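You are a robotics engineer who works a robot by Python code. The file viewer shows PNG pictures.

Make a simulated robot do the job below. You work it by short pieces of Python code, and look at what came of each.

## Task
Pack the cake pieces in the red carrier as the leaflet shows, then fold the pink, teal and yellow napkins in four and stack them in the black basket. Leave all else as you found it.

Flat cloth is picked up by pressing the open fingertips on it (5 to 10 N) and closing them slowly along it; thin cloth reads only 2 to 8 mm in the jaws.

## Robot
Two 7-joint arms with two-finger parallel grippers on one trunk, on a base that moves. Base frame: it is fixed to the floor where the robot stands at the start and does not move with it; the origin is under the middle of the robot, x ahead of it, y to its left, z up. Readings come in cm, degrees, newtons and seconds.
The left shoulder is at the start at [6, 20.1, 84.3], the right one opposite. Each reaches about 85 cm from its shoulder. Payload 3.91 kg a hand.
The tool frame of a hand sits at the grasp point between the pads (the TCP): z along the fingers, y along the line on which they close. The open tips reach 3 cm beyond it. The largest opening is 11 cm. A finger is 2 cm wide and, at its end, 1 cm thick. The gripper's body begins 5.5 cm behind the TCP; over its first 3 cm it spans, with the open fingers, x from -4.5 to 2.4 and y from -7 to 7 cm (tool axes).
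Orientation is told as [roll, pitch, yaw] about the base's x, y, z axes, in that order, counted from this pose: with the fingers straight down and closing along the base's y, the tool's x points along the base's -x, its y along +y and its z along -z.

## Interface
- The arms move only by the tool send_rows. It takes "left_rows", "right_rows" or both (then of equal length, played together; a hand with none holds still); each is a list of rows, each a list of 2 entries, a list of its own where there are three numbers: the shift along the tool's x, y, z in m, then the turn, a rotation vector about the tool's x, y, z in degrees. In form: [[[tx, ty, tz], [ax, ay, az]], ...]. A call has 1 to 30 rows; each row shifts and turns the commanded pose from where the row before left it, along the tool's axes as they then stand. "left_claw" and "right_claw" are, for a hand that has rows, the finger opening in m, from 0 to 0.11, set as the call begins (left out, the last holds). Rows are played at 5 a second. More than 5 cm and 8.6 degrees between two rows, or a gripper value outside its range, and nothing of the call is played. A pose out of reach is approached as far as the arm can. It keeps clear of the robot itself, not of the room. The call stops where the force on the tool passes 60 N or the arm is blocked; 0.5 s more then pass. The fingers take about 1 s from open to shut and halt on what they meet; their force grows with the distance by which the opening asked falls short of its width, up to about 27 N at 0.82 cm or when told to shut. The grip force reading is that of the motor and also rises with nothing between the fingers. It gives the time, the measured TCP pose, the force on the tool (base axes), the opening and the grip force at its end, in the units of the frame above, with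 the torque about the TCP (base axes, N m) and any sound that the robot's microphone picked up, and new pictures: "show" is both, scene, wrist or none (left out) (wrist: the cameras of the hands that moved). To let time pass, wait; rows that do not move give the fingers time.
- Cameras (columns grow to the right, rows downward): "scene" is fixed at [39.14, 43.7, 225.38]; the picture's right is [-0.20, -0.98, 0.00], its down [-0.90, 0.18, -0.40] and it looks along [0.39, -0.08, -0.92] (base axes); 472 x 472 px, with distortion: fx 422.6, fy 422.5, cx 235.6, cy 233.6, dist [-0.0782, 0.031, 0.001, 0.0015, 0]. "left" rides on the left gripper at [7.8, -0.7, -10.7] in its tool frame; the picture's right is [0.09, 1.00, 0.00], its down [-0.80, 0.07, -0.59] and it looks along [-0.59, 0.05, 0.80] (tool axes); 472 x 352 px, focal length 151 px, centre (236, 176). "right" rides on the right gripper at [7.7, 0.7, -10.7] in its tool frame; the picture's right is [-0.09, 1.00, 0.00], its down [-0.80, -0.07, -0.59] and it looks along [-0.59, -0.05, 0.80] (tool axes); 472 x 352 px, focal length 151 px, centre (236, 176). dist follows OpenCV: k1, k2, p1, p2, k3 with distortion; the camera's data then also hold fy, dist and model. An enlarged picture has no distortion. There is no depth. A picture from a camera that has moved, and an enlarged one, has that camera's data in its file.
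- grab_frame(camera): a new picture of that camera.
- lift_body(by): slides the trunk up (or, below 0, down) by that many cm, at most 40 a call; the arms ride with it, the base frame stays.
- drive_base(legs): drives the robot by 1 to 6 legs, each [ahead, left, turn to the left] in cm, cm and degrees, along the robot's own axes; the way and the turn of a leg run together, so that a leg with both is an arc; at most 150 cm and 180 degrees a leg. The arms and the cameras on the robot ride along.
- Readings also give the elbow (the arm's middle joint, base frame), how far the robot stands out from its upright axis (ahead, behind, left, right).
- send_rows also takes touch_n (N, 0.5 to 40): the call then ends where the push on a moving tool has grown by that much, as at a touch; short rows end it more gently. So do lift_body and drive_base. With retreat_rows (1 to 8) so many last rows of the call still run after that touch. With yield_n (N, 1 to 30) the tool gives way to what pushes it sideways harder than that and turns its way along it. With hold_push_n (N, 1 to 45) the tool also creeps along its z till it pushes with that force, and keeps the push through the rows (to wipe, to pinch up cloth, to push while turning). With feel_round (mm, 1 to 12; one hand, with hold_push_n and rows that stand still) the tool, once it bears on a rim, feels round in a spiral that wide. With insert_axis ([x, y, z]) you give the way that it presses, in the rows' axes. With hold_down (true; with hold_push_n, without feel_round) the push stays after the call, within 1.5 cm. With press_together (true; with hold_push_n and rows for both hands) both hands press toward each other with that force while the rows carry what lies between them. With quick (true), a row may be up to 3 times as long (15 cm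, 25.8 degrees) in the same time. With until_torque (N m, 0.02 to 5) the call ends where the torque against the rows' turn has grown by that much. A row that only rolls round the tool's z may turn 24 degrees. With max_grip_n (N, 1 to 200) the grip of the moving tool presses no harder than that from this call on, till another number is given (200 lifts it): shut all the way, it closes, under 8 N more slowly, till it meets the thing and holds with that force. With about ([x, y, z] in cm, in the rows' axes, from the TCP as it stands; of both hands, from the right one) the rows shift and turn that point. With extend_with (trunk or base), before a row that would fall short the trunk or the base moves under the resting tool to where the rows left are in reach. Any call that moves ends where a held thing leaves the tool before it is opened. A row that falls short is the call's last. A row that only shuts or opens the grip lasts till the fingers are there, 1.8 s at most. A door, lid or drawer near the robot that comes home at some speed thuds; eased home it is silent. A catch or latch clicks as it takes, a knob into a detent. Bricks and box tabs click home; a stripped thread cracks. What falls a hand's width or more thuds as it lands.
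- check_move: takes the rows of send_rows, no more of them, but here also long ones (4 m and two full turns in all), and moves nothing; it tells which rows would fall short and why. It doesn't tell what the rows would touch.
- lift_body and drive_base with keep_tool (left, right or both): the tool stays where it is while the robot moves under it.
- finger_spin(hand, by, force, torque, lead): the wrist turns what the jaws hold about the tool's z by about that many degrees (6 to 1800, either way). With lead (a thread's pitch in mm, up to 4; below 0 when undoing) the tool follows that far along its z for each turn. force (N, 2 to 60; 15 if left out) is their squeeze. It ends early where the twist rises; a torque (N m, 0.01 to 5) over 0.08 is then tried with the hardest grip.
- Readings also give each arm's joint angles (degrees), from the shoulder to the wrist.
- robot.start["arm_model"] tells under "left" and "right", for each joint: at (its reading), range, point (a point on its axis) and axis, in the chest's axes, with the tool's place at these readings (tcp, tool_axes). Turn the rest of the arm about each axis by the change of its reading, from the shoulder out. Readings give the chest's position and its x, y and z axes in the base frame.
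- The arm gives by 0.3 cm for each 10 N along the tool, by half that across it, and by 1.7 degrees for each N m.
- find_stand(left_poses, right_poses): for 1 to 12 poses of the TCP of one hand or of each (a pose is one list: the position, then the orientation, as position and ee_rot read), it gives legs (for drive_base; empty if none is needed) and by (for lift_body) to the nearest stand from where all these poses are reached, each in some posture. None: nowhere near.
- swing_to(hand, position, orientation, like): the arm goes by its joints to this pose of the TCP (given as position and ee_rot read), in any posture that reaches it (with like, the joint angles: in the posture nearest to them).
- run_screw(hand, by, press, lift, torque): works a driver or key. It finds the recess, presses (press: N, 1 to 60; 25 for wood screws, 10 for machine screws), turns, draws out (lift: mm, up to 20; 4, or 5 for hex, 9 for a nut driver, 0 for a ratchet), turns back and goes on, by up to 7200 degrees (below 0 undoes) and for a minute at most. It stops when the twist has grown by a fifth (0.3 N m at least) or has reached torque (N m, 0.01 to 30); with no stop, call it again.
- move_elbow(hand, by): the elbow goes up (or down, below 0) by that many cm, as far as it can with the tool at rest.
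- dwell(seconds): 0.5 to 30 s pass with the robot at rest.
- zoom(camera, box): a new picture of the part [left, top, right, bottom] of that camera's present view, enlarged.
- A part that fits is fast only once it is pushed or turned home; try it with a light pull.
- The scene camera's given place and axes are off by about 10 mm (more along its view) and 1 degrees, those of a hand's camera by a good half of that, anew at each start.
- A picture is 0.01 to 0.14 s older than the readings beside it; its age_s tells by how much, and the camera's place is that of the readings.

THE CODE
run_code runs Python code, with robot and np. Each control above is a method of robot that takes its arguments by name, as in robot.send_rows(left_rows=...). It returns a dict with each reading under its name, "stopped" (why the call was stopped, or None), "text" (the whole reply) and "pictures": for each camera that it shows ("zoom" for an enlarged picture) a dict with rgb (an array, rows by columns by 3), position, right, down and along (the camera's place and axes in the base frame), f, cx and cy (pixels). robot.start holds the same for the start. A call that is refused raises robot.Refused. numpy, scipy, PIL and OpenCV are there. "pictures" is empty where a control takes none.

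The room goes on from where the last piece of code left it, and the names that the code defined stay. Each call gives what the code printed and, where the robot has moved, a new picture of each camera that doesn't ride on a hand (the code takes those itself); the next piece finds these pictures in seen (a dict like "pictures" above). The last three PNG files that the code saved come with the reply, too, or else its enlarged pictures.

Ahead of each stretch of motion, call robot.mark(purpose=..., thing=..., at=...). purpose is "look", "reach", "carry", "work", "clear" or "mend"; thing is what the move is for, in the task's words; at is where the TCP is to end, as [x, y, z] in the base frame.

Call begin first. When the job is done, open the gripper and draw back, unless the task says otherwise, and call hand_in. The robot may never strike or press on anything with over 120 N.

Request:
begin()

```text
The code runs in /workdir/runs/start0.
t: 0.0
left_position: [42.23, 42.32, 99.89]
left_ee_rot: [-0.1, 0.0, 0.0]
left_contact_force: [0.0, 0.0, 0.0]
left_wrist_torque: [0.0, 0.0, 0.0]
left_opening: 11.0
left_grip_force: 0.2
left_joint angles: [9.8, 12.0, -4.4, 62.1, -18.7, 100.2, -18.3]
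left_elbow: [12.9, 32.6, 114.9]
right_position: [37.5, -4.06, 99.95]
right_ee_rot: [-0.1, 0.0, 0.0]
right_contact_force: [0.0, 0.0, 0.0]
right_wrist_torque: [0.0, 0.0, 0.0]
right_opening: 11.0
right_grip_force: 0.0
right_joint angles: [-36.6, 18.5, 6.4, 78.1, -16.8, 97.2, 42.8]
right_elbow: [14.6, -25.1, 116.6]
trunk travel left (down, up): [-28.7, 30.3]
robot x, y, heading: [-0.02, -0.05, 0.0]
stands out: [47.0, 29.0, 49.0, 33.0]
chest position: [0.12, 0.06, 84.25]
chest axes: [[1.0, 0.0, -0.0015], [0.0, 1.0, -0.0007], [0.0015, 0.0007, 1.0]]
at 0 s; pictures: scene
```

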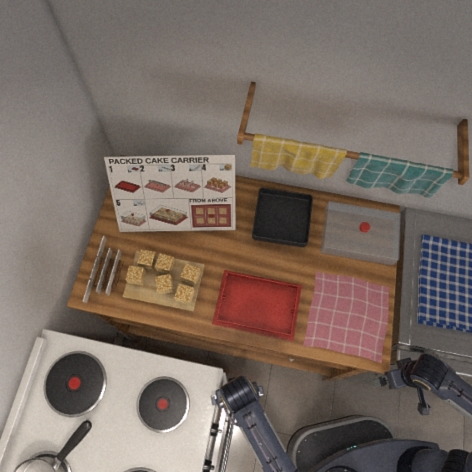

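```python
from PIL import Image
import json
def sv(p,name,scale=1):
    im=Image.fromarray(np.asarray(p['rgb']).astype(np.uint8))
    if scale!=1: im=im.resize((int(im.width*scale),int(im.height*scale)),Image.LANCZOS)
    im.save(name)
r=robot.zoom(camera='scene',box=[100,145,240,240])
print(r['text']); p=r['pictures']['zoom']; print({k:(v if k!='rgb' else v.shape) for k,v in p.items()})
sv(p,'leaf.png',2)
r=robot.zoom(camera='scene',box=[70,220,220,330]); sv(r['pictures']['zoom'],'cakes.png',2)
r=robot.zoom(camera='scene',box=[200,170,420,380]); sv(r['pictures']['zoom'],'right.png',2)
print({k:v for k,v in robot.start.items() if k not in('pictures','text')})
```

```text
3.33 times; it has an f, cx and cy of its own
{'position': array([ 39.14,  43.7 , 225.38]), 'right': array([-0.1975, -0.9803,  0.    ]), 'down': array([-0.8998,  0.1813, -0.3968]), 'along': array([ 0.389 , -0.0784, -0.9179]), 'f': 1406.5, 'cx': 457.2, 'cy': 374.5, 'age_s': 0.083, 'rgb': (472, 472, 3)}
{'stopped': None, 't': 0.0, 'left_position': [42.23, 42.32, 99.89], 'left_ee_rot': [-0.1, 0.0, 0.0], 'left_contact_force': [0.0, 0.0, 0.0], 'left_wrist_torque': [0.0, 0.0, 0.0], 'left_opening': 11.0, 'left_grip_force': 0.2, 'left_joint angles': [9.8, 12.0, -4.4, 62.1, -18.7, 100.2, -18.3], 'left_elbow': [12.9, 32.6, 114.9], 'right_position': [37.5, -4.06, 99.95], 'right_ee_rot': [-0.1, 0.0, 0.0], 'right_contact_force': [0.0, 0.0, 0.0], 'right_wrist_torque': [0.0, 0.0, 0.0], 'right_opening': 11.0, 'right_grip_force': 0.0, 'right_joint angles': [-36.6, 18.5, 6.4, 78.1, -16.8, 97.2, 42.8], 'right_elbow': [14.6, -25.1, 116.6], 'trunk travel left (down, up)': [-28.7, 30.3], 'robot x, y, heading': [-0.02, -0.05, 0.0], 'stands out': [47.0, 29.0, 49.0, 33.0], 'chest position': [0.12, 0.06, 84.25], 'chest axes': [[1.0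, 0.0, -0.0015], [0.0, 1.0, -0.0007], [0.0015, 0.0007, 1.0]], 'arm_model': {'left': {'at': [9.76, 11.98, -4.44, 62.14, -18.72, 100.21, -18.31], 'range': [[-129.0, 129.0], [-84.0, 118.0], [-147.0, 147.0], [2.0, 152.0], [-164.0, 164.0], [-115.0, 115.0], [-172.0, 172.0]], 'point': [[5.9, 14.57, -15.08], [5.88, 20.08, 0.05], [7.94, 23.81, 9.25], [12.75, 32.51, 30.72], [22.07, 35.6, 32.52], [41.87, 42.18, 36.34], [41.89, 42.18, 29.34]], 'axis': [[-0.0014, 0.3422, 0.9396], [-0.169, 0.926, -0.3375], [-0.2032, -0.3678, -0.9074], [-0.2432, 0.9167, -0.3171], [-0.9335, -0.31, -0.1803], [-0.3149, 0.9491, -0.0015], [-0.0034, 0.0005, 1.0]], 'slides': [False, False, False, False, False, False, False], 'tcp': [41.94, 42.17, 15.84], 'tool_axes': [[-1.0, -0.0008, -0.0034], [-0.0008, 1.0, -0.0005], [0.0034, -0.0005, -1.0]]}, 'right': {'at': [-36.56, 18.49, 6.4, 78.05, -16.75, 97.25, 42.77], 'range': [[-129.0, 129.0], [-84.0, 118.0], [-147.0, 147.0], [2.0, 152.0], [-164.0, 164.0], [-115.0, 115.0], [-172.0, 172.0]], 'point': [[5.9, -14.67, -15.1], [5.88, -20.2, 0.02], [8.45, -21.71, 9.71], [14.44, -25.22, 32.33], [21.71, -18.5, 33.6], [37.16, -4.22, 36.32], [37.18, -4.21, 29.32]], 'axis': [[0.0014, 0.3436, -0.9391], [-0.596, 0.7544, 0.2751], [0.2534, -0.1484, 0.9559], [-0.6772, 0.6784, 0.2849], [0.7283, 0.6732, 0.1281], [-0.6787, 0.7344, -0.0011], [0.0022, 0.0006, -1.0]], 'slides': [False, False, False, False, False, False, False], 'tcp': [37.21, -4.21, 15.82], 'tool_axes': [[-1.0, 0.0004, -0.0022], [0.0004, 1.0, 0.0006], [0.0022, 0.0006, -1.0]]}}}
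at 0 s; pictures: leaf.png, cakes.png, right.png
```

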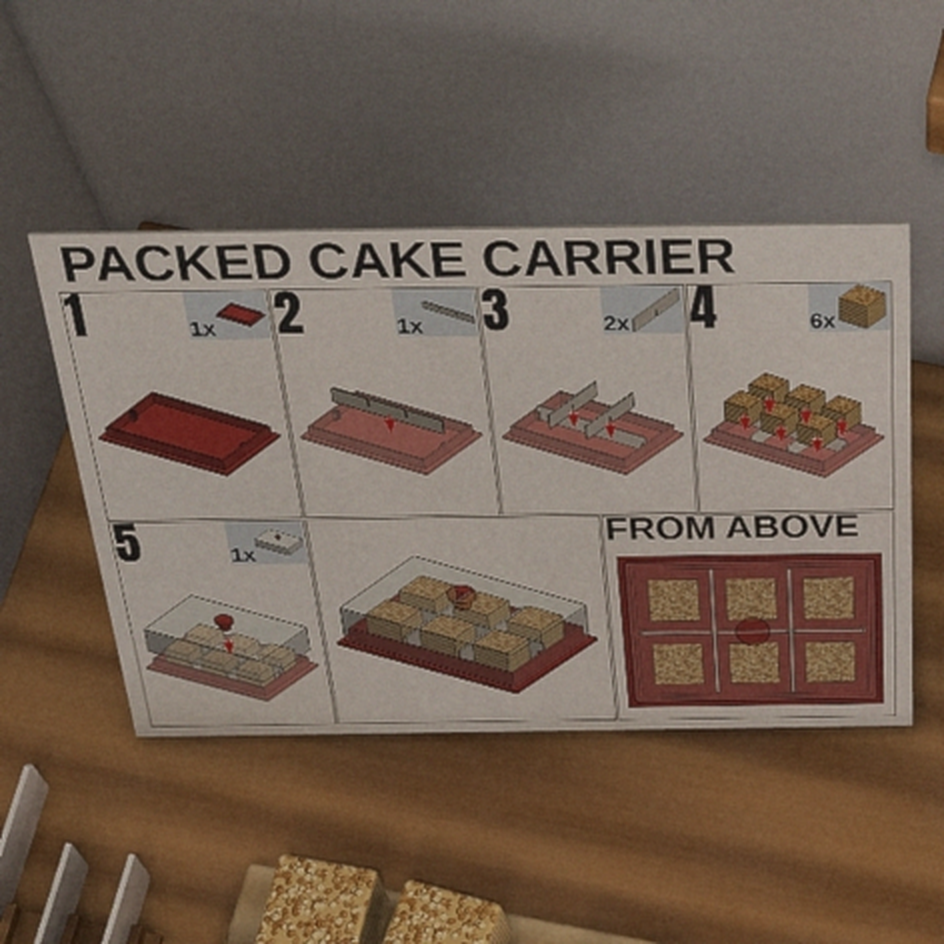

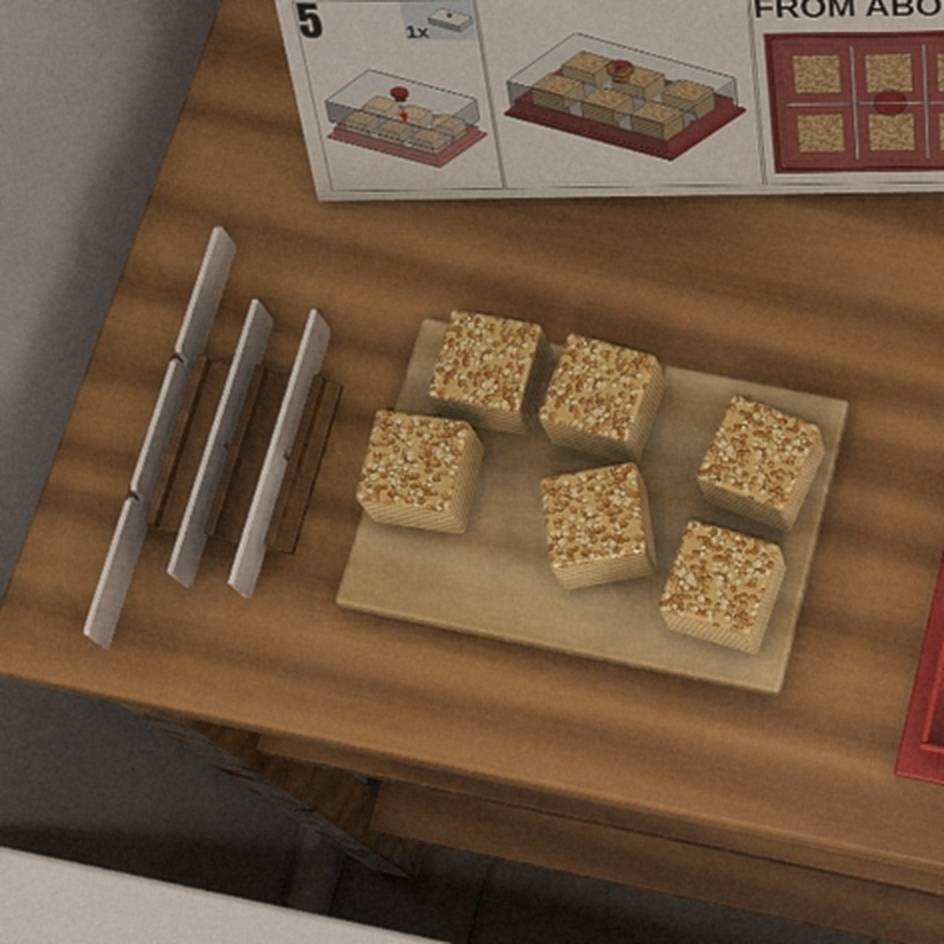

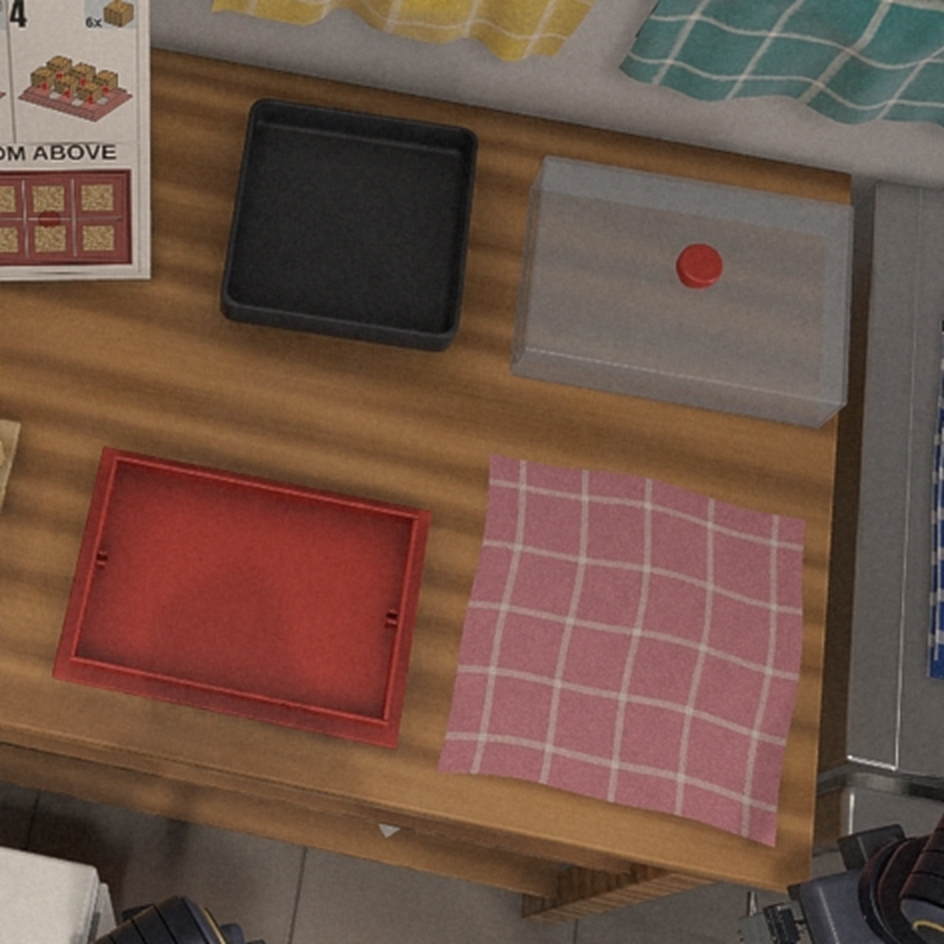

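```python
r=robot.zoom(camera='scene',box=[132,160,208,200]); sv(r['pictures']['zoom'],'a.png',2.2)
r=robot.zoom(camera='scene',box=[70,230,145,305]); sv(r['pictures']['zoom'],'b.png',2)
r=robot.zoom(camera='scene',box=[208,255,304,351]); sv(r['pictures']['zoom'],'c.png',2)
```

```text
at 0 s; pictures: a.png, b.png, c.png
```

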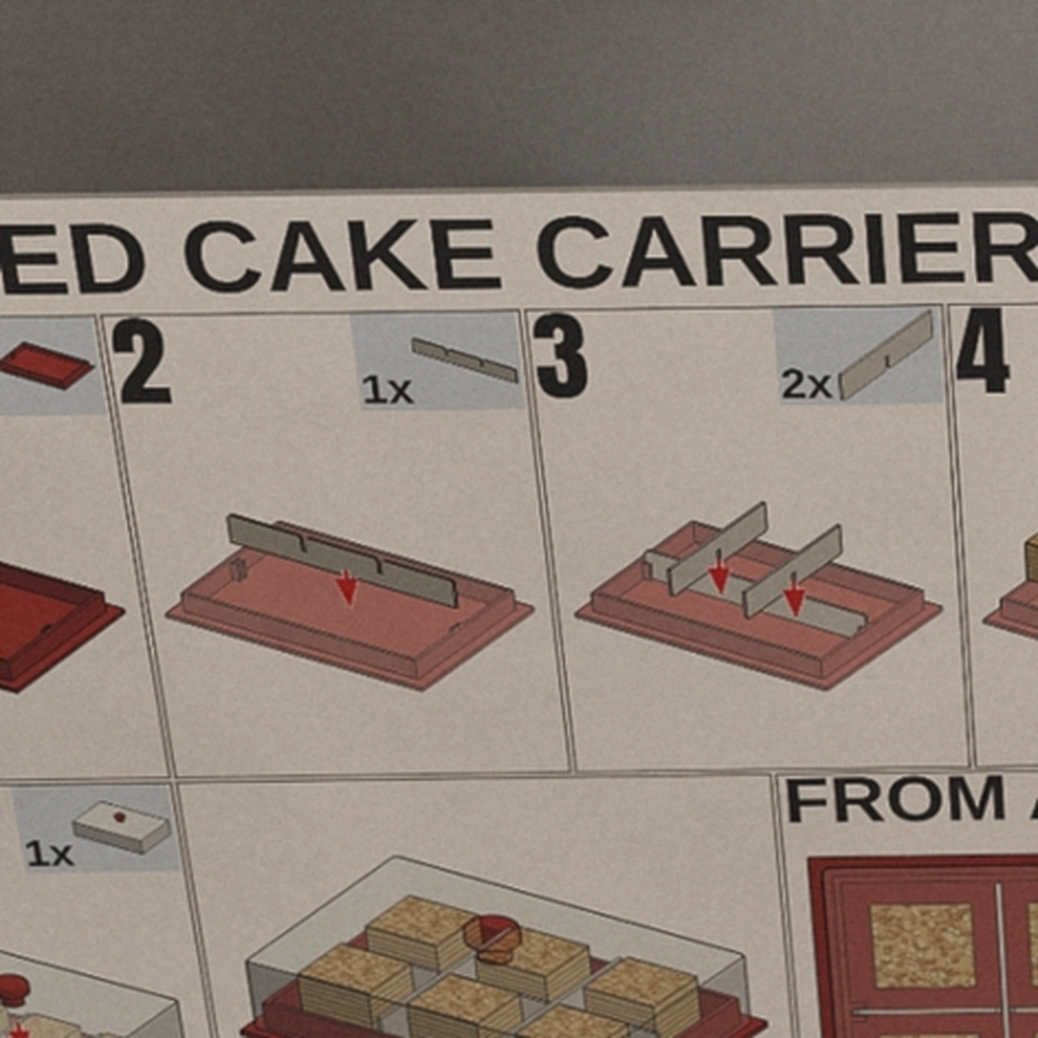

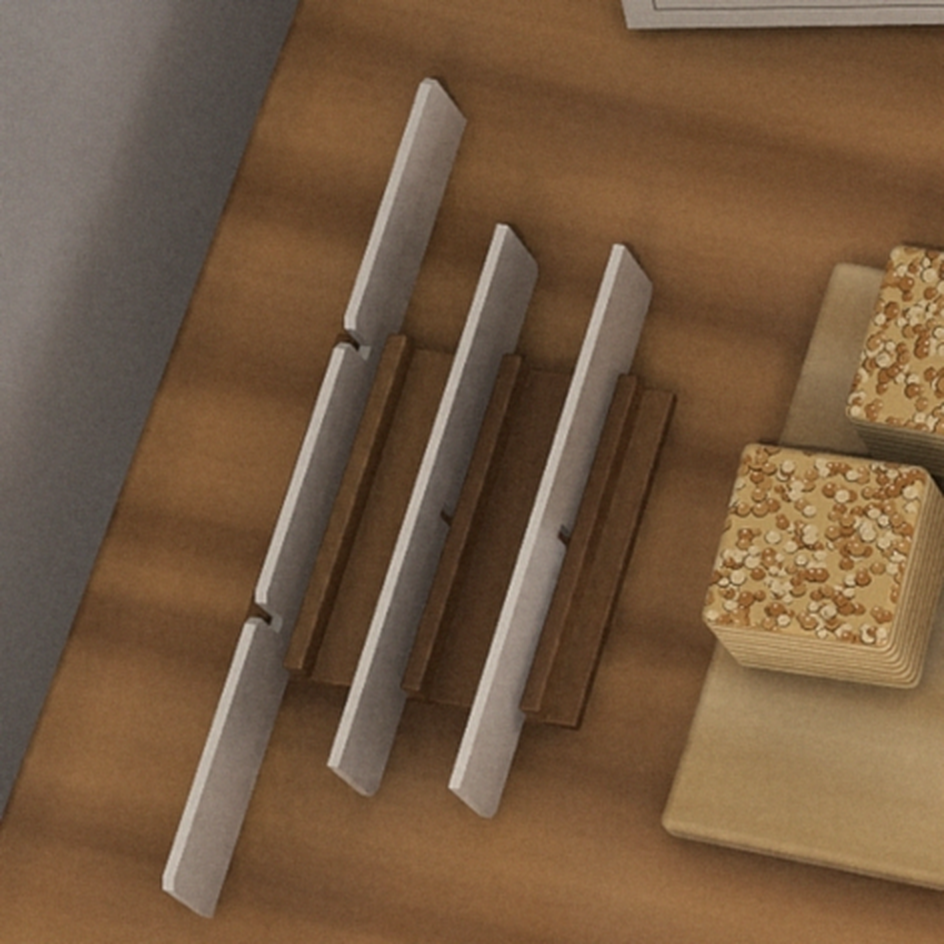

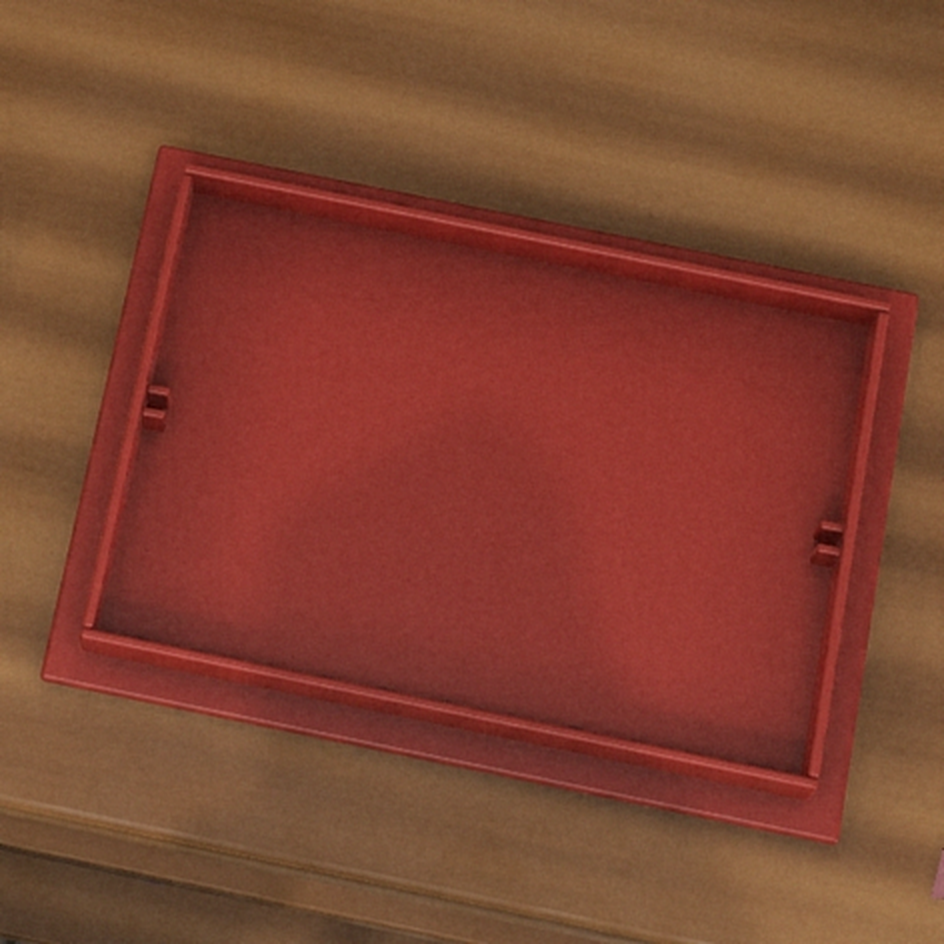

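```python
r=robot.zoom(camera='scene',box=[230,70,472,220]); sv(r['pictures']['zoom'],'a.png',2.2)
for c in ('left','right'):
    r=robot.grab_frame(camera=c); p=r['pictures'][c]; sv(p,c+'.png',2); print({k:v for k,v in p.items() if k!='rgb'})
print({k:v for k,v in robot.start['pictures']['scene'].items() if k!='rgb'})
```

```text
{'position': array([ 34.48,  41.67, 110.54]), 'right': array([-0.0887,  0.996 , -0.0028]), 'down': array([0.8006, 0.0729, 0.5949]), 'along': array([ 0.5927,  0.0505, -0.8038]), 'f': 150.8, 'cx': 236.0, 'cy': 176.0, 'age_s': 0.106}
{'position': array([ 29.75,  -3.45, 110.65]), 'right': array([ 0.0886,  0.9961, -0.0017]), 'down': array([ 0.8012, -0.0703,  0.5942]), 'along': array([ 0.5917, -0.054 , -0.8043]), 'f': 150.8, 'cx': 236.0, 'cy': 176.0, 'age_s': 0.09}
{'position': array([ 39.14,  43.7 , 225.38]), 'right': array([-0.1975, -0.9803,  0.    ]), 'down': array([-0.8998,  0.1813, -0.3968]), 'along': array([ 0.389 , -0.0784, -0.9179]), 'f': 422.6, 'cx': 235.6, 'cy': 233.6, 'fy': 422.5, 'dist': array([-0.0782,  0.031 ,  0.001 ,  0.0015,  0.    ]), 'model': 'radial', 'age_s': 0.083}
at 0 s; pictures: a.png, left.png, right.png
```

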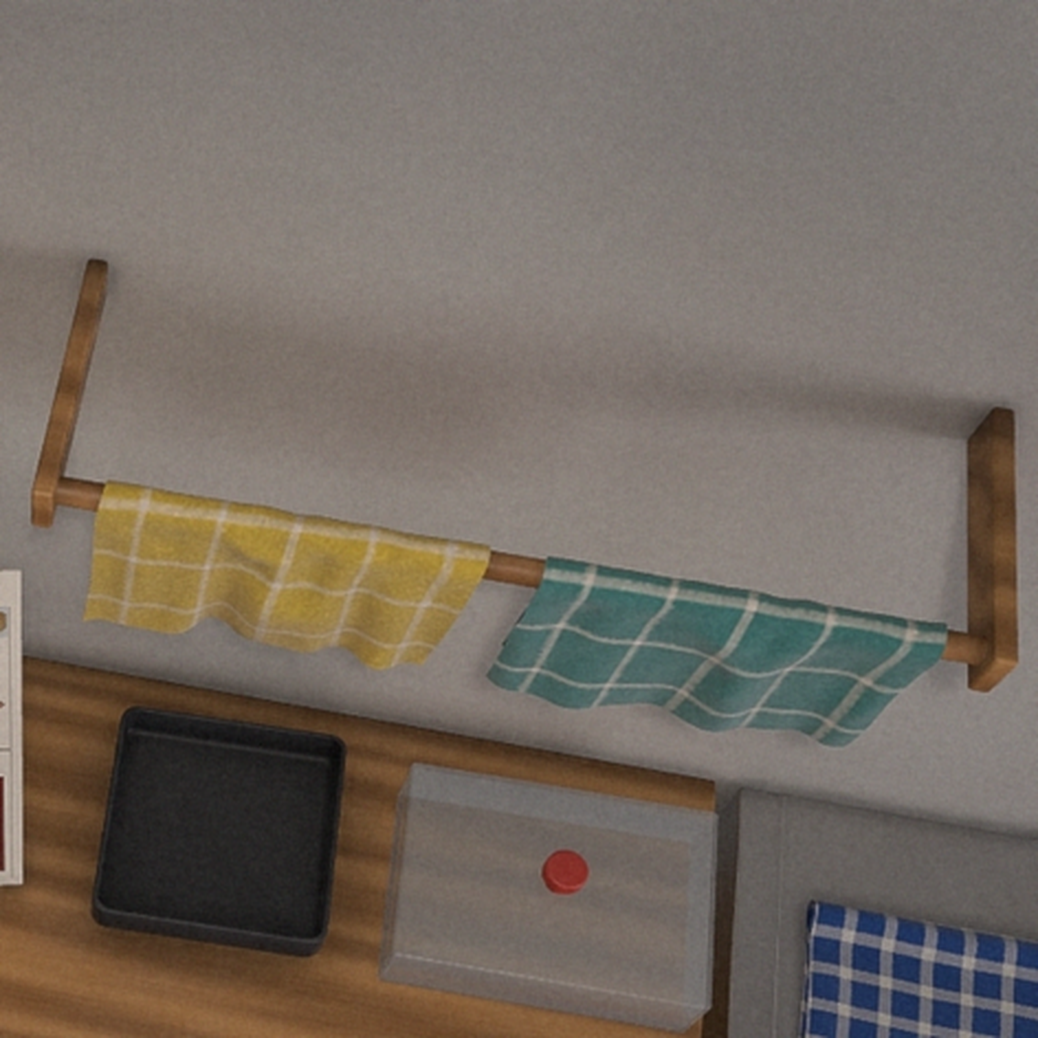

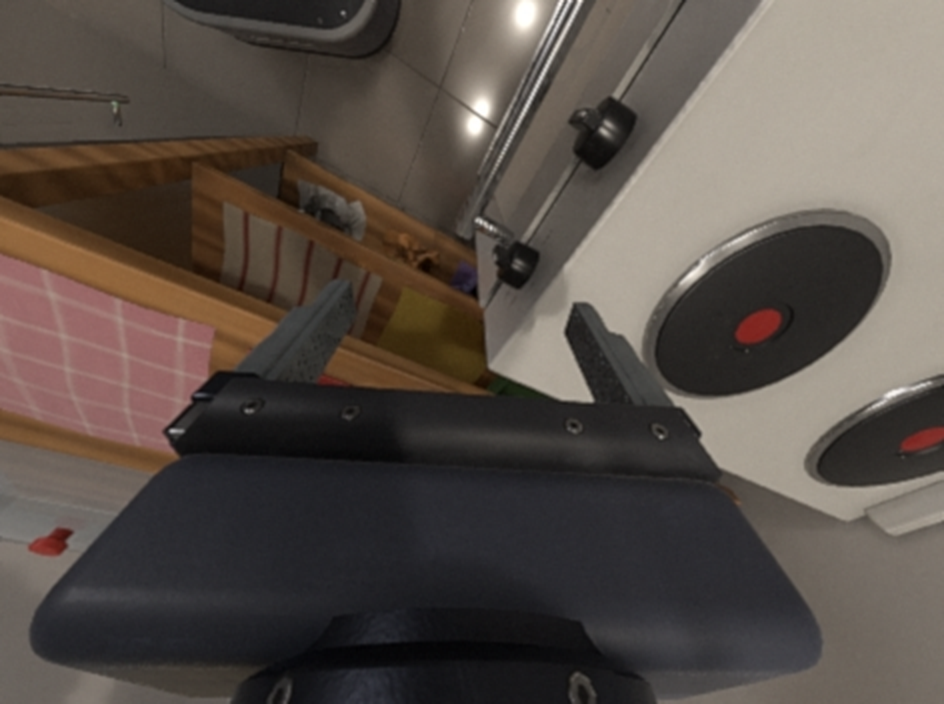

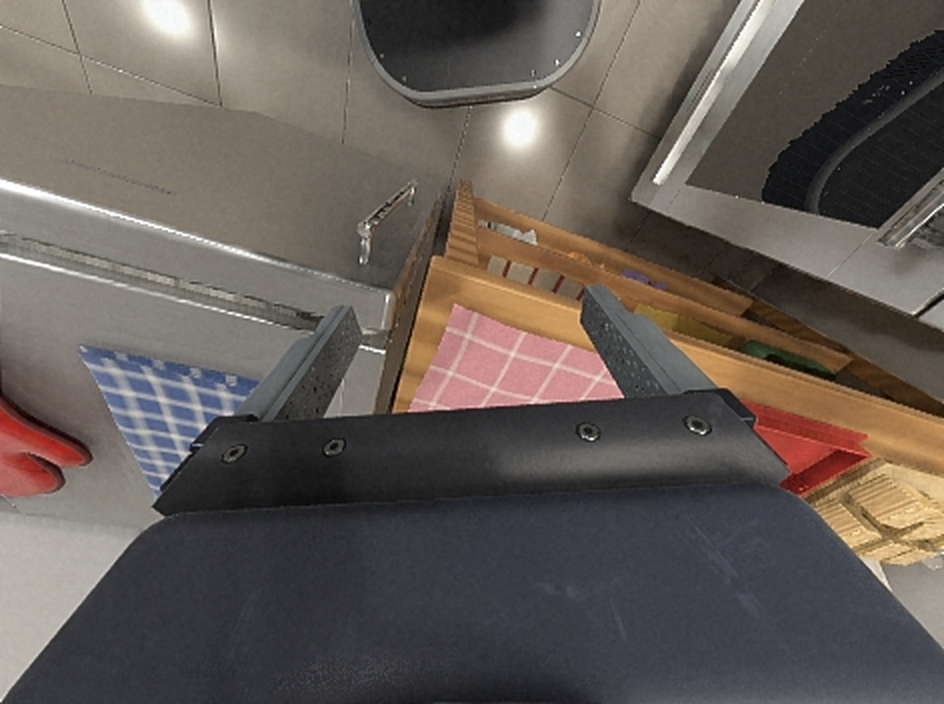

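```python
import cv2
from scipy.spatial.transform import Rotation as Rot
def ray(p,u,v):
    if 'dist' in p and p['dist'] is not None:
        K=np.array([[p['f'],0,p['cx']],[0,p.get('fy',p['f']),p['cy']],[0,0,1]])
        x,y=cv2.undistortPoints(np.array([[[u,v]]],float),K,np.array(p['dist']))[0,0]
    else:
        x=(u-p['cx'])/p['f']; y=(v-p['cy'])/p['f']
    d=np.array(p['right'])*x+np.array(p['down'])*y+np.array(p['along'])
    return np.array(p['position'],float),d/np.linalg.norm(d)
def onz(p,u,v,z):
    o,d=ray(p,u,v); return o+d*(z-o[2])/d[2]
def tri(*rays):
    A=np.zeros((3,3));b=np.zeros(3)
    for o,d in rays:
        M=np.eye(3)-np.outer(d,d);A+=M;b+=M@o
    X=np.linalg.solve(A,b)
    return X,[float(np.linalg.norm(np.cross(X-o,d))) for o,d in rays]
def proj(p,X):
    X=np.asarray(X,float)-np.array(p['position'])
    x=X@np.array(p['right']);y=X@np.array(p['down']);z=X@np.array(p['along'])
    if 'dist' in p:
        K=np.array([[p['f'],0,p['cx']],[0,p.get('fy',p['f']),p['cy']],[0,0,1]])
        return cv2.projectPoints(np.array([[x,y,z]]),np.zeros(3),np.zeros(3),K,np.array(p['dist']))[0][0,0]
    return np.array([p['cx']+p['f']*x/z,p['cy']+p['f']*y/z])
def Z(cam,box,name=None,s=2):
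    p=robot.zoom(camera=cam,box=[int(b) for b in box])['pictures']['zoom']
    if name: sv(p,name,s)
    return p
zR=Z('scene',[200,170,420,380])
L0=robot.grab_frame(camera='left')['pictures']['left'];R0=robot.grab_frame(camera='right')['pictures']['right']
h=lambda a:(a+0.5)/2-0.5
print(tri(ray(zR,h(775),h(846)),ray(R0,h(455),h(304))))
print(tri(ray(zR,h(440),h(770)),ray(L0,h(216),h(327))))
print(tri(ray(zR,h(699),h(265)),ray(L0,h(48),h(545))))
zr=Z('right',[200,110,320,200],'a.png',2)
zl=Z('left',[0,110,160,290],'b.png',2)
zr2=Z('right',[350,170,472,300],'c.png',2)
print(zr['rgb'].shape,zl['rgb'].shape)
```

```text
(array([44.81211782, -6.8141955 , 81.13038345]), [0.07624252795401167, 0.0762425279539895])
(array([54.42406417, 16.89290017, 83.487768  ]), [1.1300593350750625, 1.1300593350750665])
(array([ 88.05628657, -13.05186604,  92.56490268]), [1.495739761274971, 1.4957397612749794])
(352, 472, 3) (352, 472, 3)
at 0 s; pictures: a.png, b.png, c.png
```

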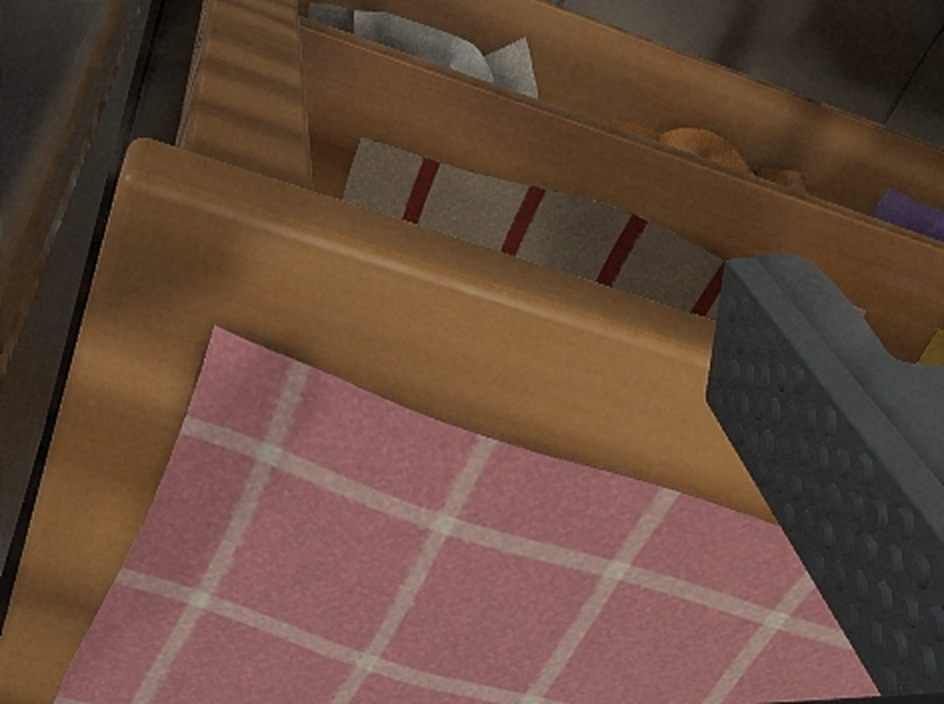

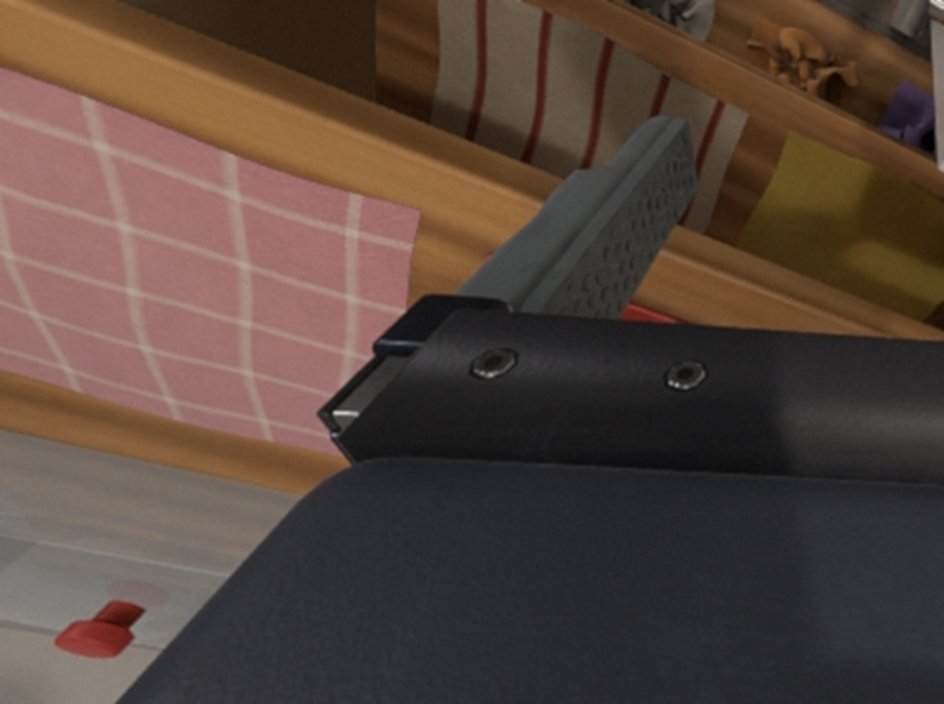

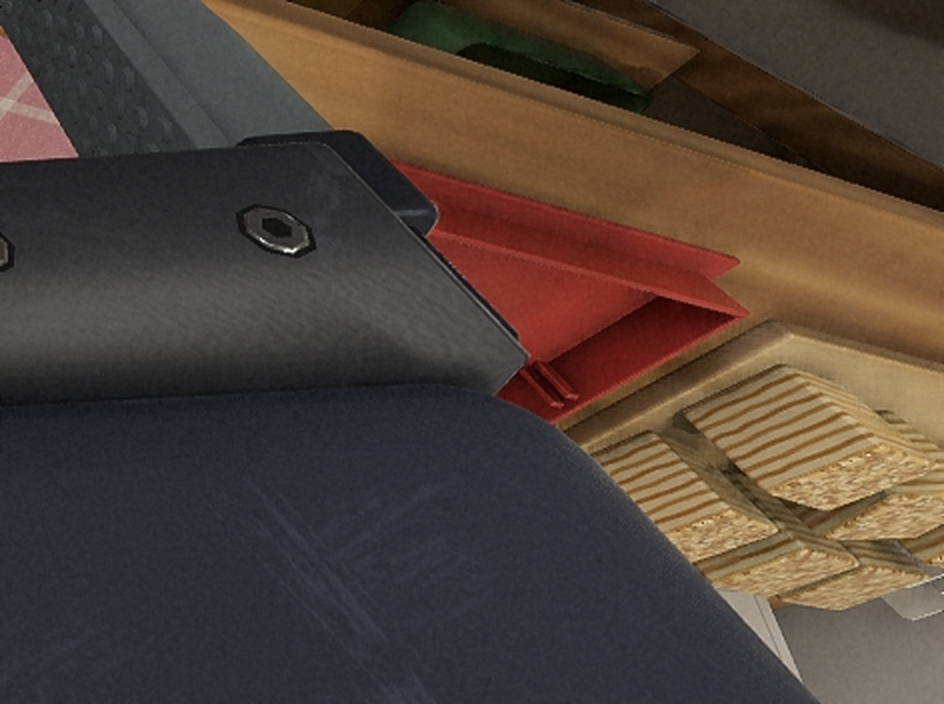

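```python
from PIL import ImageDraw
S0=robot.grab_frame(camera='scene')['pictures']['scene']
def projN(p,X):
    X=np.asarray(X,float)-np.array(p['position'])
    x=X@np.array(p['right']);y=X@np.array(p['down']);z=X@np.array(p['along'])
    x=x/z;y=y/z
    if 'dist' in p:
        k1,k2,p1,p2,k3=p['dist'];r2=x*x+y*y;k=1+k1*r2+k2*r2**2+k3*r2**3
        x,y=x*k+2*p1*x*y+p2*(r2+2*x*x),y*k+p1*(r2+2*y*y)+2*p2*x*y
    return np.stack([p['cx']+p['f']*x,p['cy']+p.get('fy',p['f'])*y],-1)
def topview(p,z,xr,yr,ppc=6,grid=10,name=None):
    xs=np.arange(xr[1],xr[0],-1/ppc);ys=np.arange(yr[1],yr[0],-1/ppc)
    X,Y=np.meshgrid(xs,ys,indexing='ij')
    uv=projN(p,np.stack([X,Y,np.full_like(X,z)],-1)).astype(np.float32)
    im=Image.fromarray(cv2.remap(np.asarray(p['rgb']).astype(np.uint8),uv[...,0],uv[...,1],cv2.INTER_CUBIC))
    d=ImageDraw.Draw(im)
    if grid:
        for x in np.arange(np.ceil(xr[0]/grid)*grid,xr[1],grid):
            d.line([0,(xr[1]-x)*ppc,im.width,(xr[1]-x)*ppc],fill=(0,255,255),width=1);d.text((2,(xr[1]-x)*ppc),'%g'%x,fill=(255,255,0))
        for y in np.arange(np.ceil(yr[0]/grid)*grid,yr[1],grid):
            d.line([(yr[1]-y)*ppc,0,(yr[1]-y)*ppc,im.height],fill=(0,255,255),width=1);d.text(((yr[1]-y)*ppc+2,2),'%g'%y,fill=(255,255,0))
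    if name: im.save(name)
    return im
topview(S0,82,(-10,140),(-50,130),6,10,'a.png')
for n,(u,v) in dict(nl=(67,305),nr=(388,372),fr=(399,208),fl=(108,193)).items(): print(n,onz(S0,u,v,82))
```

```text
nl [84.93133859 94.59379364 82.        ]
nr [41.53829428 -7.76706363 82.        ]
fr [ 98.04826569 -32.09013632  82.        ]
fl [126.6163134  76.7608852  82.       ]
at 0 s; pictures: a.png
```

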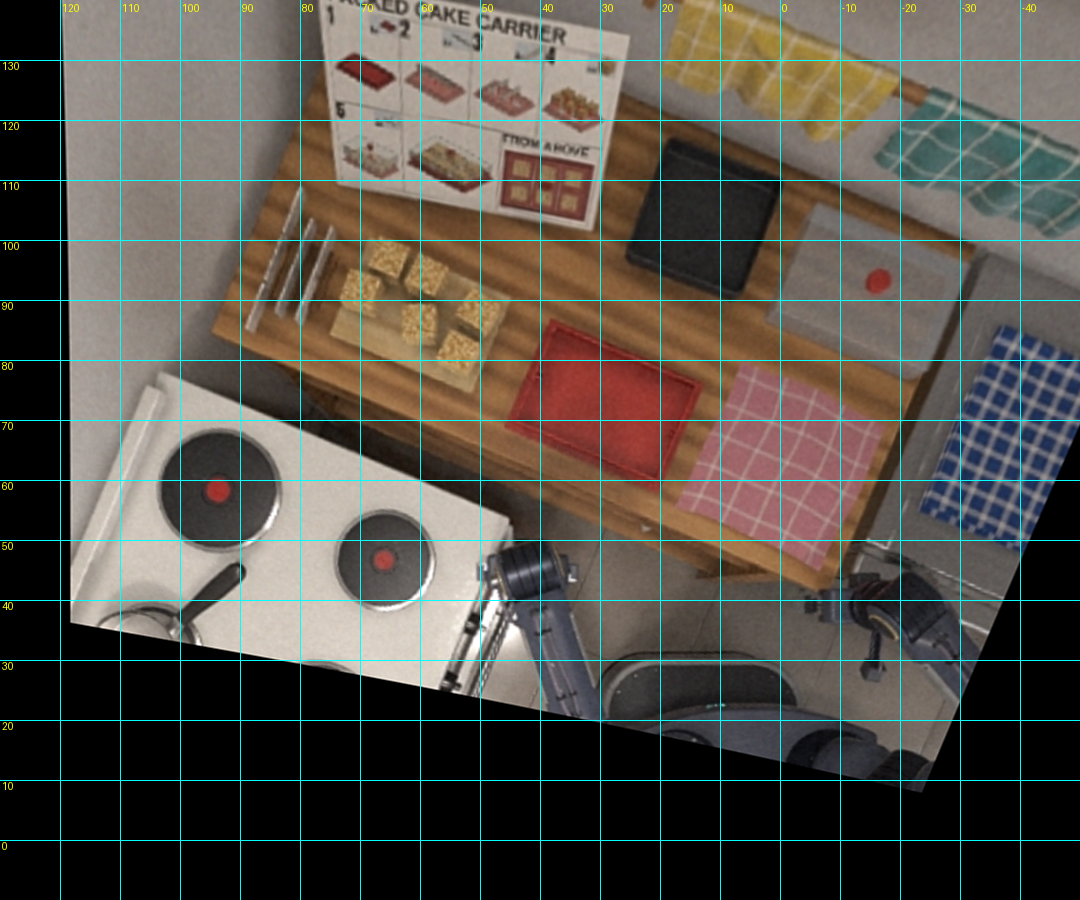

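```python
zs=Z('scene',[190,320,342,472],'a.png',2)
zl2=Z('left',[60,0,340,210],'b.png',2.2)
zr3=Z('right',[150,0,472,200],'c.png',2.2)
print(zs['f'],zl2['f'],zr3['f'])
```

```text
1265.8 252.8 221.0
at 0 s; pictures: a.png, b.png, c.png
```

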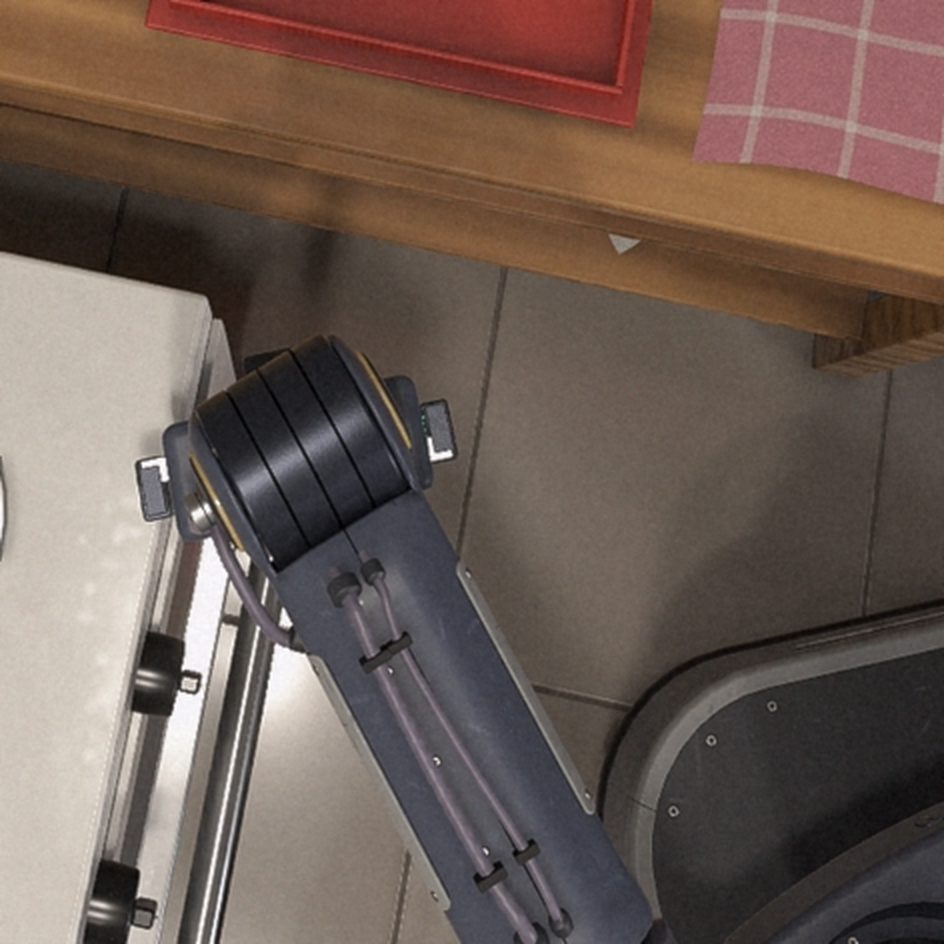

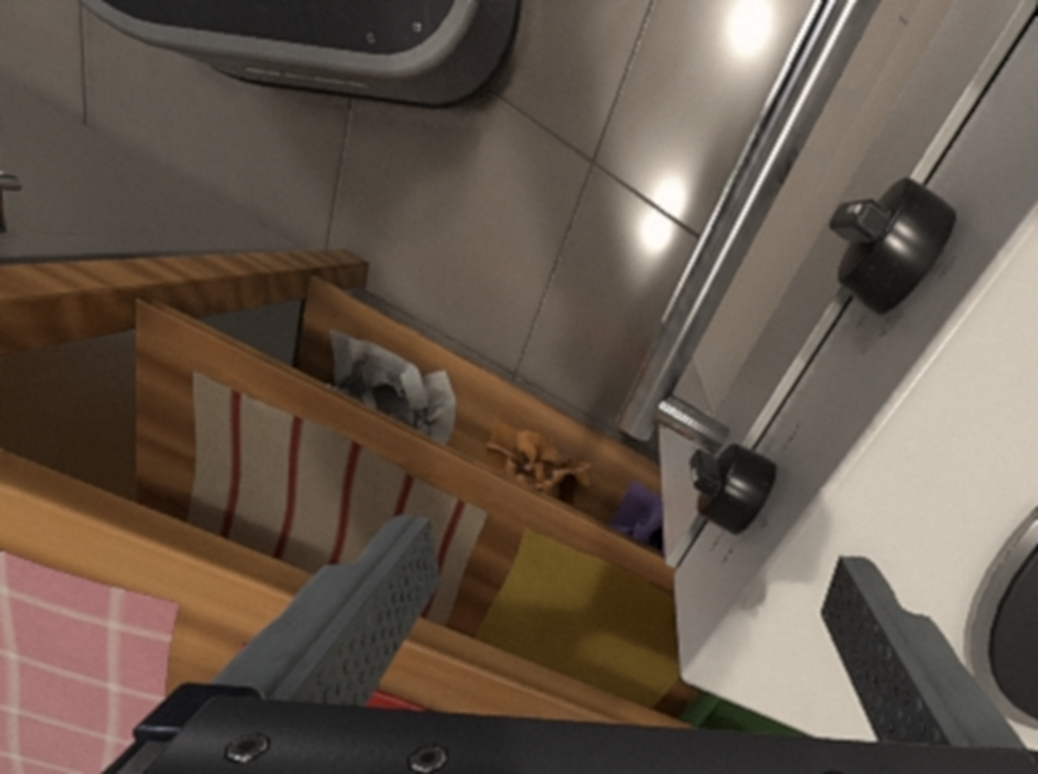

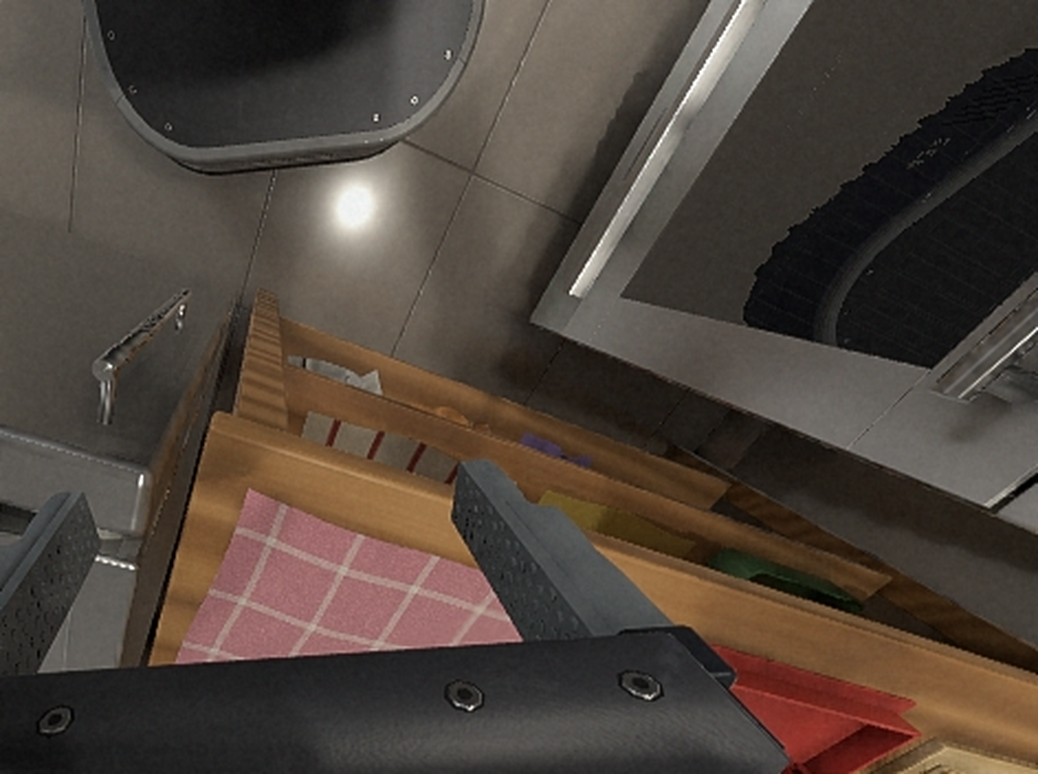

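```python
from scipy.optimize import least_squares
CAL={'scene':np.zeros(6),'left':np.zeros(6),'right':np.zeros(6)}
def cor(p,cam,c=None):
    c=CAL[cam] if c is None else c
    R=np.stack([p['right'],p['down'],p['along']],1).astype(float)
    U,_,Vt=np.linalg.svd(R);R=U@Vt
    R2=R@Rot.from_rotvec(np.radians(c[3:])).as_matrix()
    q=dict(p);q['position']=np.array(p['position'])+R@c[:3];q['right'],q['down'],q['along']=R2.T
    return q
OBS=[]  # (name,cam,pic,u,v,sigma_px)
ZC={}   # name -> plane group or number
def ob(name,cam,p,u,v,s=2,sig=1.5):
    OBS.append((name,cam,{k:w for k,w in p.items() if k!='rgb'},(u+.5)/s-.5,(v+.5)/s-.5,sig))
PL={'table':82.0}
PTS={}
FIX={}  # name-> (xyz,sigma)
EXTRA=[]
def BA(verbose=True):
    names=sorted({o[0] for o in OBS}); cams=list(CAL); pls=list(PL)
    X0=[]
    for n in names:
        rs=[ray(cor(o[2],o[1]),o[3],o[4]) for o in OBS if o[0]==n]
        if n in PTS: X0.append(PTS[n])
        elif n in ZC:
            z=PL[ZC[n]] if isinstance(ZC[n],str) else ZC[n]; o,d=rs[-1]; X0.append(o+d*(z-o[2])/d[2])
        else: X0.append(tri(*rs)[0])
    x0=np.concatenate([np.concatenate([CAL[c] for c in cams]),[PL[k] for k in pls],np.ravel(X0)])
    nb=6*len(cams)+len(pls)
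    def un(x): return {c:x[6*i:6*i+6] for i,c in enumerate(cams)},dict(zip(pls,x[6*len(cams):nb])),dict(zip(names,x[nb:].reshape(-1,3)))
    def f(x):
        C,P,X=un(x);r=[];cache={}
        for n,c,p,u,v,s in OBS:
            key=(c,tuple(p['position']),tuple(p['along']),tuple(p['right']),p['f'],p['cx'],p['cy'])
            if key not in cache: cache[key]=cor(p,c,C[c])
            r+=list((projN(cache[key],X[n])-[u,v])/s)
        for c in cams:
            k=1 if c=='scene' else .55
            r+=list(C[c]/(k*np.array([.7,.7,1.2,.7,.7,.7])))
        for n,z in ZC.items():
            if n in X: r.append((X[n][2]-(P[z] if isinstance(z,str) else z))/0.1)
        for e in EXTRA: r+=list(np.atleast_1d(e(X,P)))
        return np.array(r)
    s=least_squares(f,x0,loss='soft_l1',f_scale=2.0)
    C,P,X=un(s.x);CAL.update(C);PL.update(P);PTS.update(X)
    cov=np.linalg.pinv(s.jac.T@s.jac);sd=np.sqrt(np.diag(cov))
    if verbose:
        np.set_printoptions(precision=2,suppress=True,linewidth=150)
        for i,c in enumerate(cams): print(c,C[c],'sd',sd[6*i:6*i+6])
        print(P,sd[6*len(cams):nb])
        rr=f(s.x)
        for j,n in enumerate(names):
            if verbose is True or any(n.startswith(k) for k in verbose):
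                print(n,X[n],'sd',sd[nb+3*j:nb+3*j+3],'res',[round(float(np.hypot(*rr[2*i:2*i+2])),1) for i,o in enumerate(OBS) if o[0]==n])
ob('pNR','scene',zR,775,846);ob('pNR','right',zr,214,325)
ob('pNL','scene',zR,440,770);ob('pNL','scene',zs,693,158);ob('pNL','left',zl,420,210)
for n,a,b,c in [('g00',(748,803),(268,455),None),('g01',(680,776),(442,524),None),('g02',(613,757),(614,572),(105,145)),('g03',(550,748),(778,622),(233,195)),('g04',(483,738),None,(352,239)),('g10',(758,738),(203,599),None),('g11',(688,710),(368,661),None),('g12',(622,695),None,(127,229)),('g13',(558,683),None,(244,266)),('g14',(493,672),None,(352,297))]:
    ob(n,'scene',zR,*a);ZC[n]='table'
    if b: ob(n,'right',zr,*b)
    if c: ob(n,'left',zl,*c)
ZC['pNR']=ZC['pNL']='table'
ob('stove','scene',zs,207,296);ob('stove','left',zl2,686,680,2.2)
ob('s1','scene',zs,772,706);ob('s1','left',zl2,371,38,2.2);ob('s1','right',zr3,376,118,2.2)
ob('s2','scene',zs,711,741);ob('s2','left',zl2,417,27,2.2);ob('s2','right',zr3,414,100,2.2)
ob('s3','scene',zs,673,812);ob('s3','right',zr3,447,55,2.2)
ob('tile','left',zl2,594,163,2.2);ob('tile','right',zr3,472,175,2.2);ZC['tile']=0.0
ob('foot','scene',zs,815,367);ob('foot','left',zl2,368,263,2.2);ob('foot','right',zr3,277,292,2.2);ZC['foot']=0.0
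ob('cNL','scene',zs,146,24);ob('cNL','right',zr2,738,259)
ob('knob1','scene',zs,190,682);ob('knob1','left',zl2,702,468,2.2,3)
ob('knob2','scene',zs,144,912);ob('knob2','left',zl2,855,218,2.2,3)
BA()
```

```text
scene [ 0.56 -0.21  0.76 -0.79  0.49  0.16] sd [0.63 0.57 0.98 0.28 0.28 0.34]
left [ 0.43  0.   -0.37 -0.62 -0.28 -0.49] sd [0.39 0.3  0.52 0.32 0.33 0.33]
right [-0.2  -0.    0.34  0.32  0.1   0.23] sd [0.35 0.3  0.51 0.29 0.31 0.31]
{'table': np.float64(85.29887473409556)} [0.46]
cNL [66.15 44.44 85.37] sd [0.55 0.47 0.51] res [0.1, 0.1]
foot [42.9  -4.69  0.  ] sd [0.72 0.64 0.1 ] res [0.6, 1.3, 0.7]
g00 [46.18 -5.52 85.31] sd [0.44 0.38 0.48] res [0.5, 0.2]
g01 [48.85 -1.14 85.27] sd [0.45 0.37 0.47] res [0.9, 0.4]
g02 [50.87  3.5  85.28] sd [0.45 0.37 0.46] res [2.5, 0.0, 1.3]
g03 [53.04  8.19 85.34] sd [0.46 0.37 0.46] res [0.5, 0.4, 0.3]
g04 [55.09 12.98 85.32] sd [0.49 0.39 0.47] res [1.3, 0.9]
g10 [50.71 -7.79 85.33] sd [0.47 0.4  0.48] res [0.9, 0.4]
g11 [53.58 -3.33 85.28] sd [0.48 0.39 0.47] res [0.5, 0.2]
g12 [55.76  1.26 85.33] sd [0.49 0.43 0.47] res [0.7, 0.5]
g13 [57.76  5.99 85.31] sd [0.5  0.41 0.47] res [0.3, 0.4]
g14 [59.61 10.83 85.3 ] sd [0.5  0.4  0.47] res [0.5, 0.3]
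knob1 [ 33.82  41.96 112.03] sd [0.44 0.43 1.21] res [44.4, 0.3]
knob2 [19.4  55.48 39.65] sd [ 1.47  1.05 12.03] res [1.1, 28.1]
pNL [53.19 17.03 85.24] sd [0.46 0.37 0.47] res [1.1, 0.5, 1.6]
pNR [42.49 -6.43 85.28] sd [0.42 0.38 0.48] res [0.9, 0.3]
s1 [21.19 10.17 25.58] sd [0.63 0.56 1.32] res [0.5, 0.5, 0.5]
s2 [19.88 14.97 25.11] sd [0.63 0.54 1.31] res [0.4, 0.5, 0.3]
s3 [16.07 18.77 24.36] sd [0.66 0.55 1.49] res [0.1, 0.1]
stove [51.07 44.32 90.77] sd [0.53 0.5  0.69] res [3.1, 4.4]
tile [27.44 31.23 -0.  ] sd [0.76 0.69 0.1 ] res [0.4, 0.4]
at 0 s; pictures: none, as the robot has not moved
```

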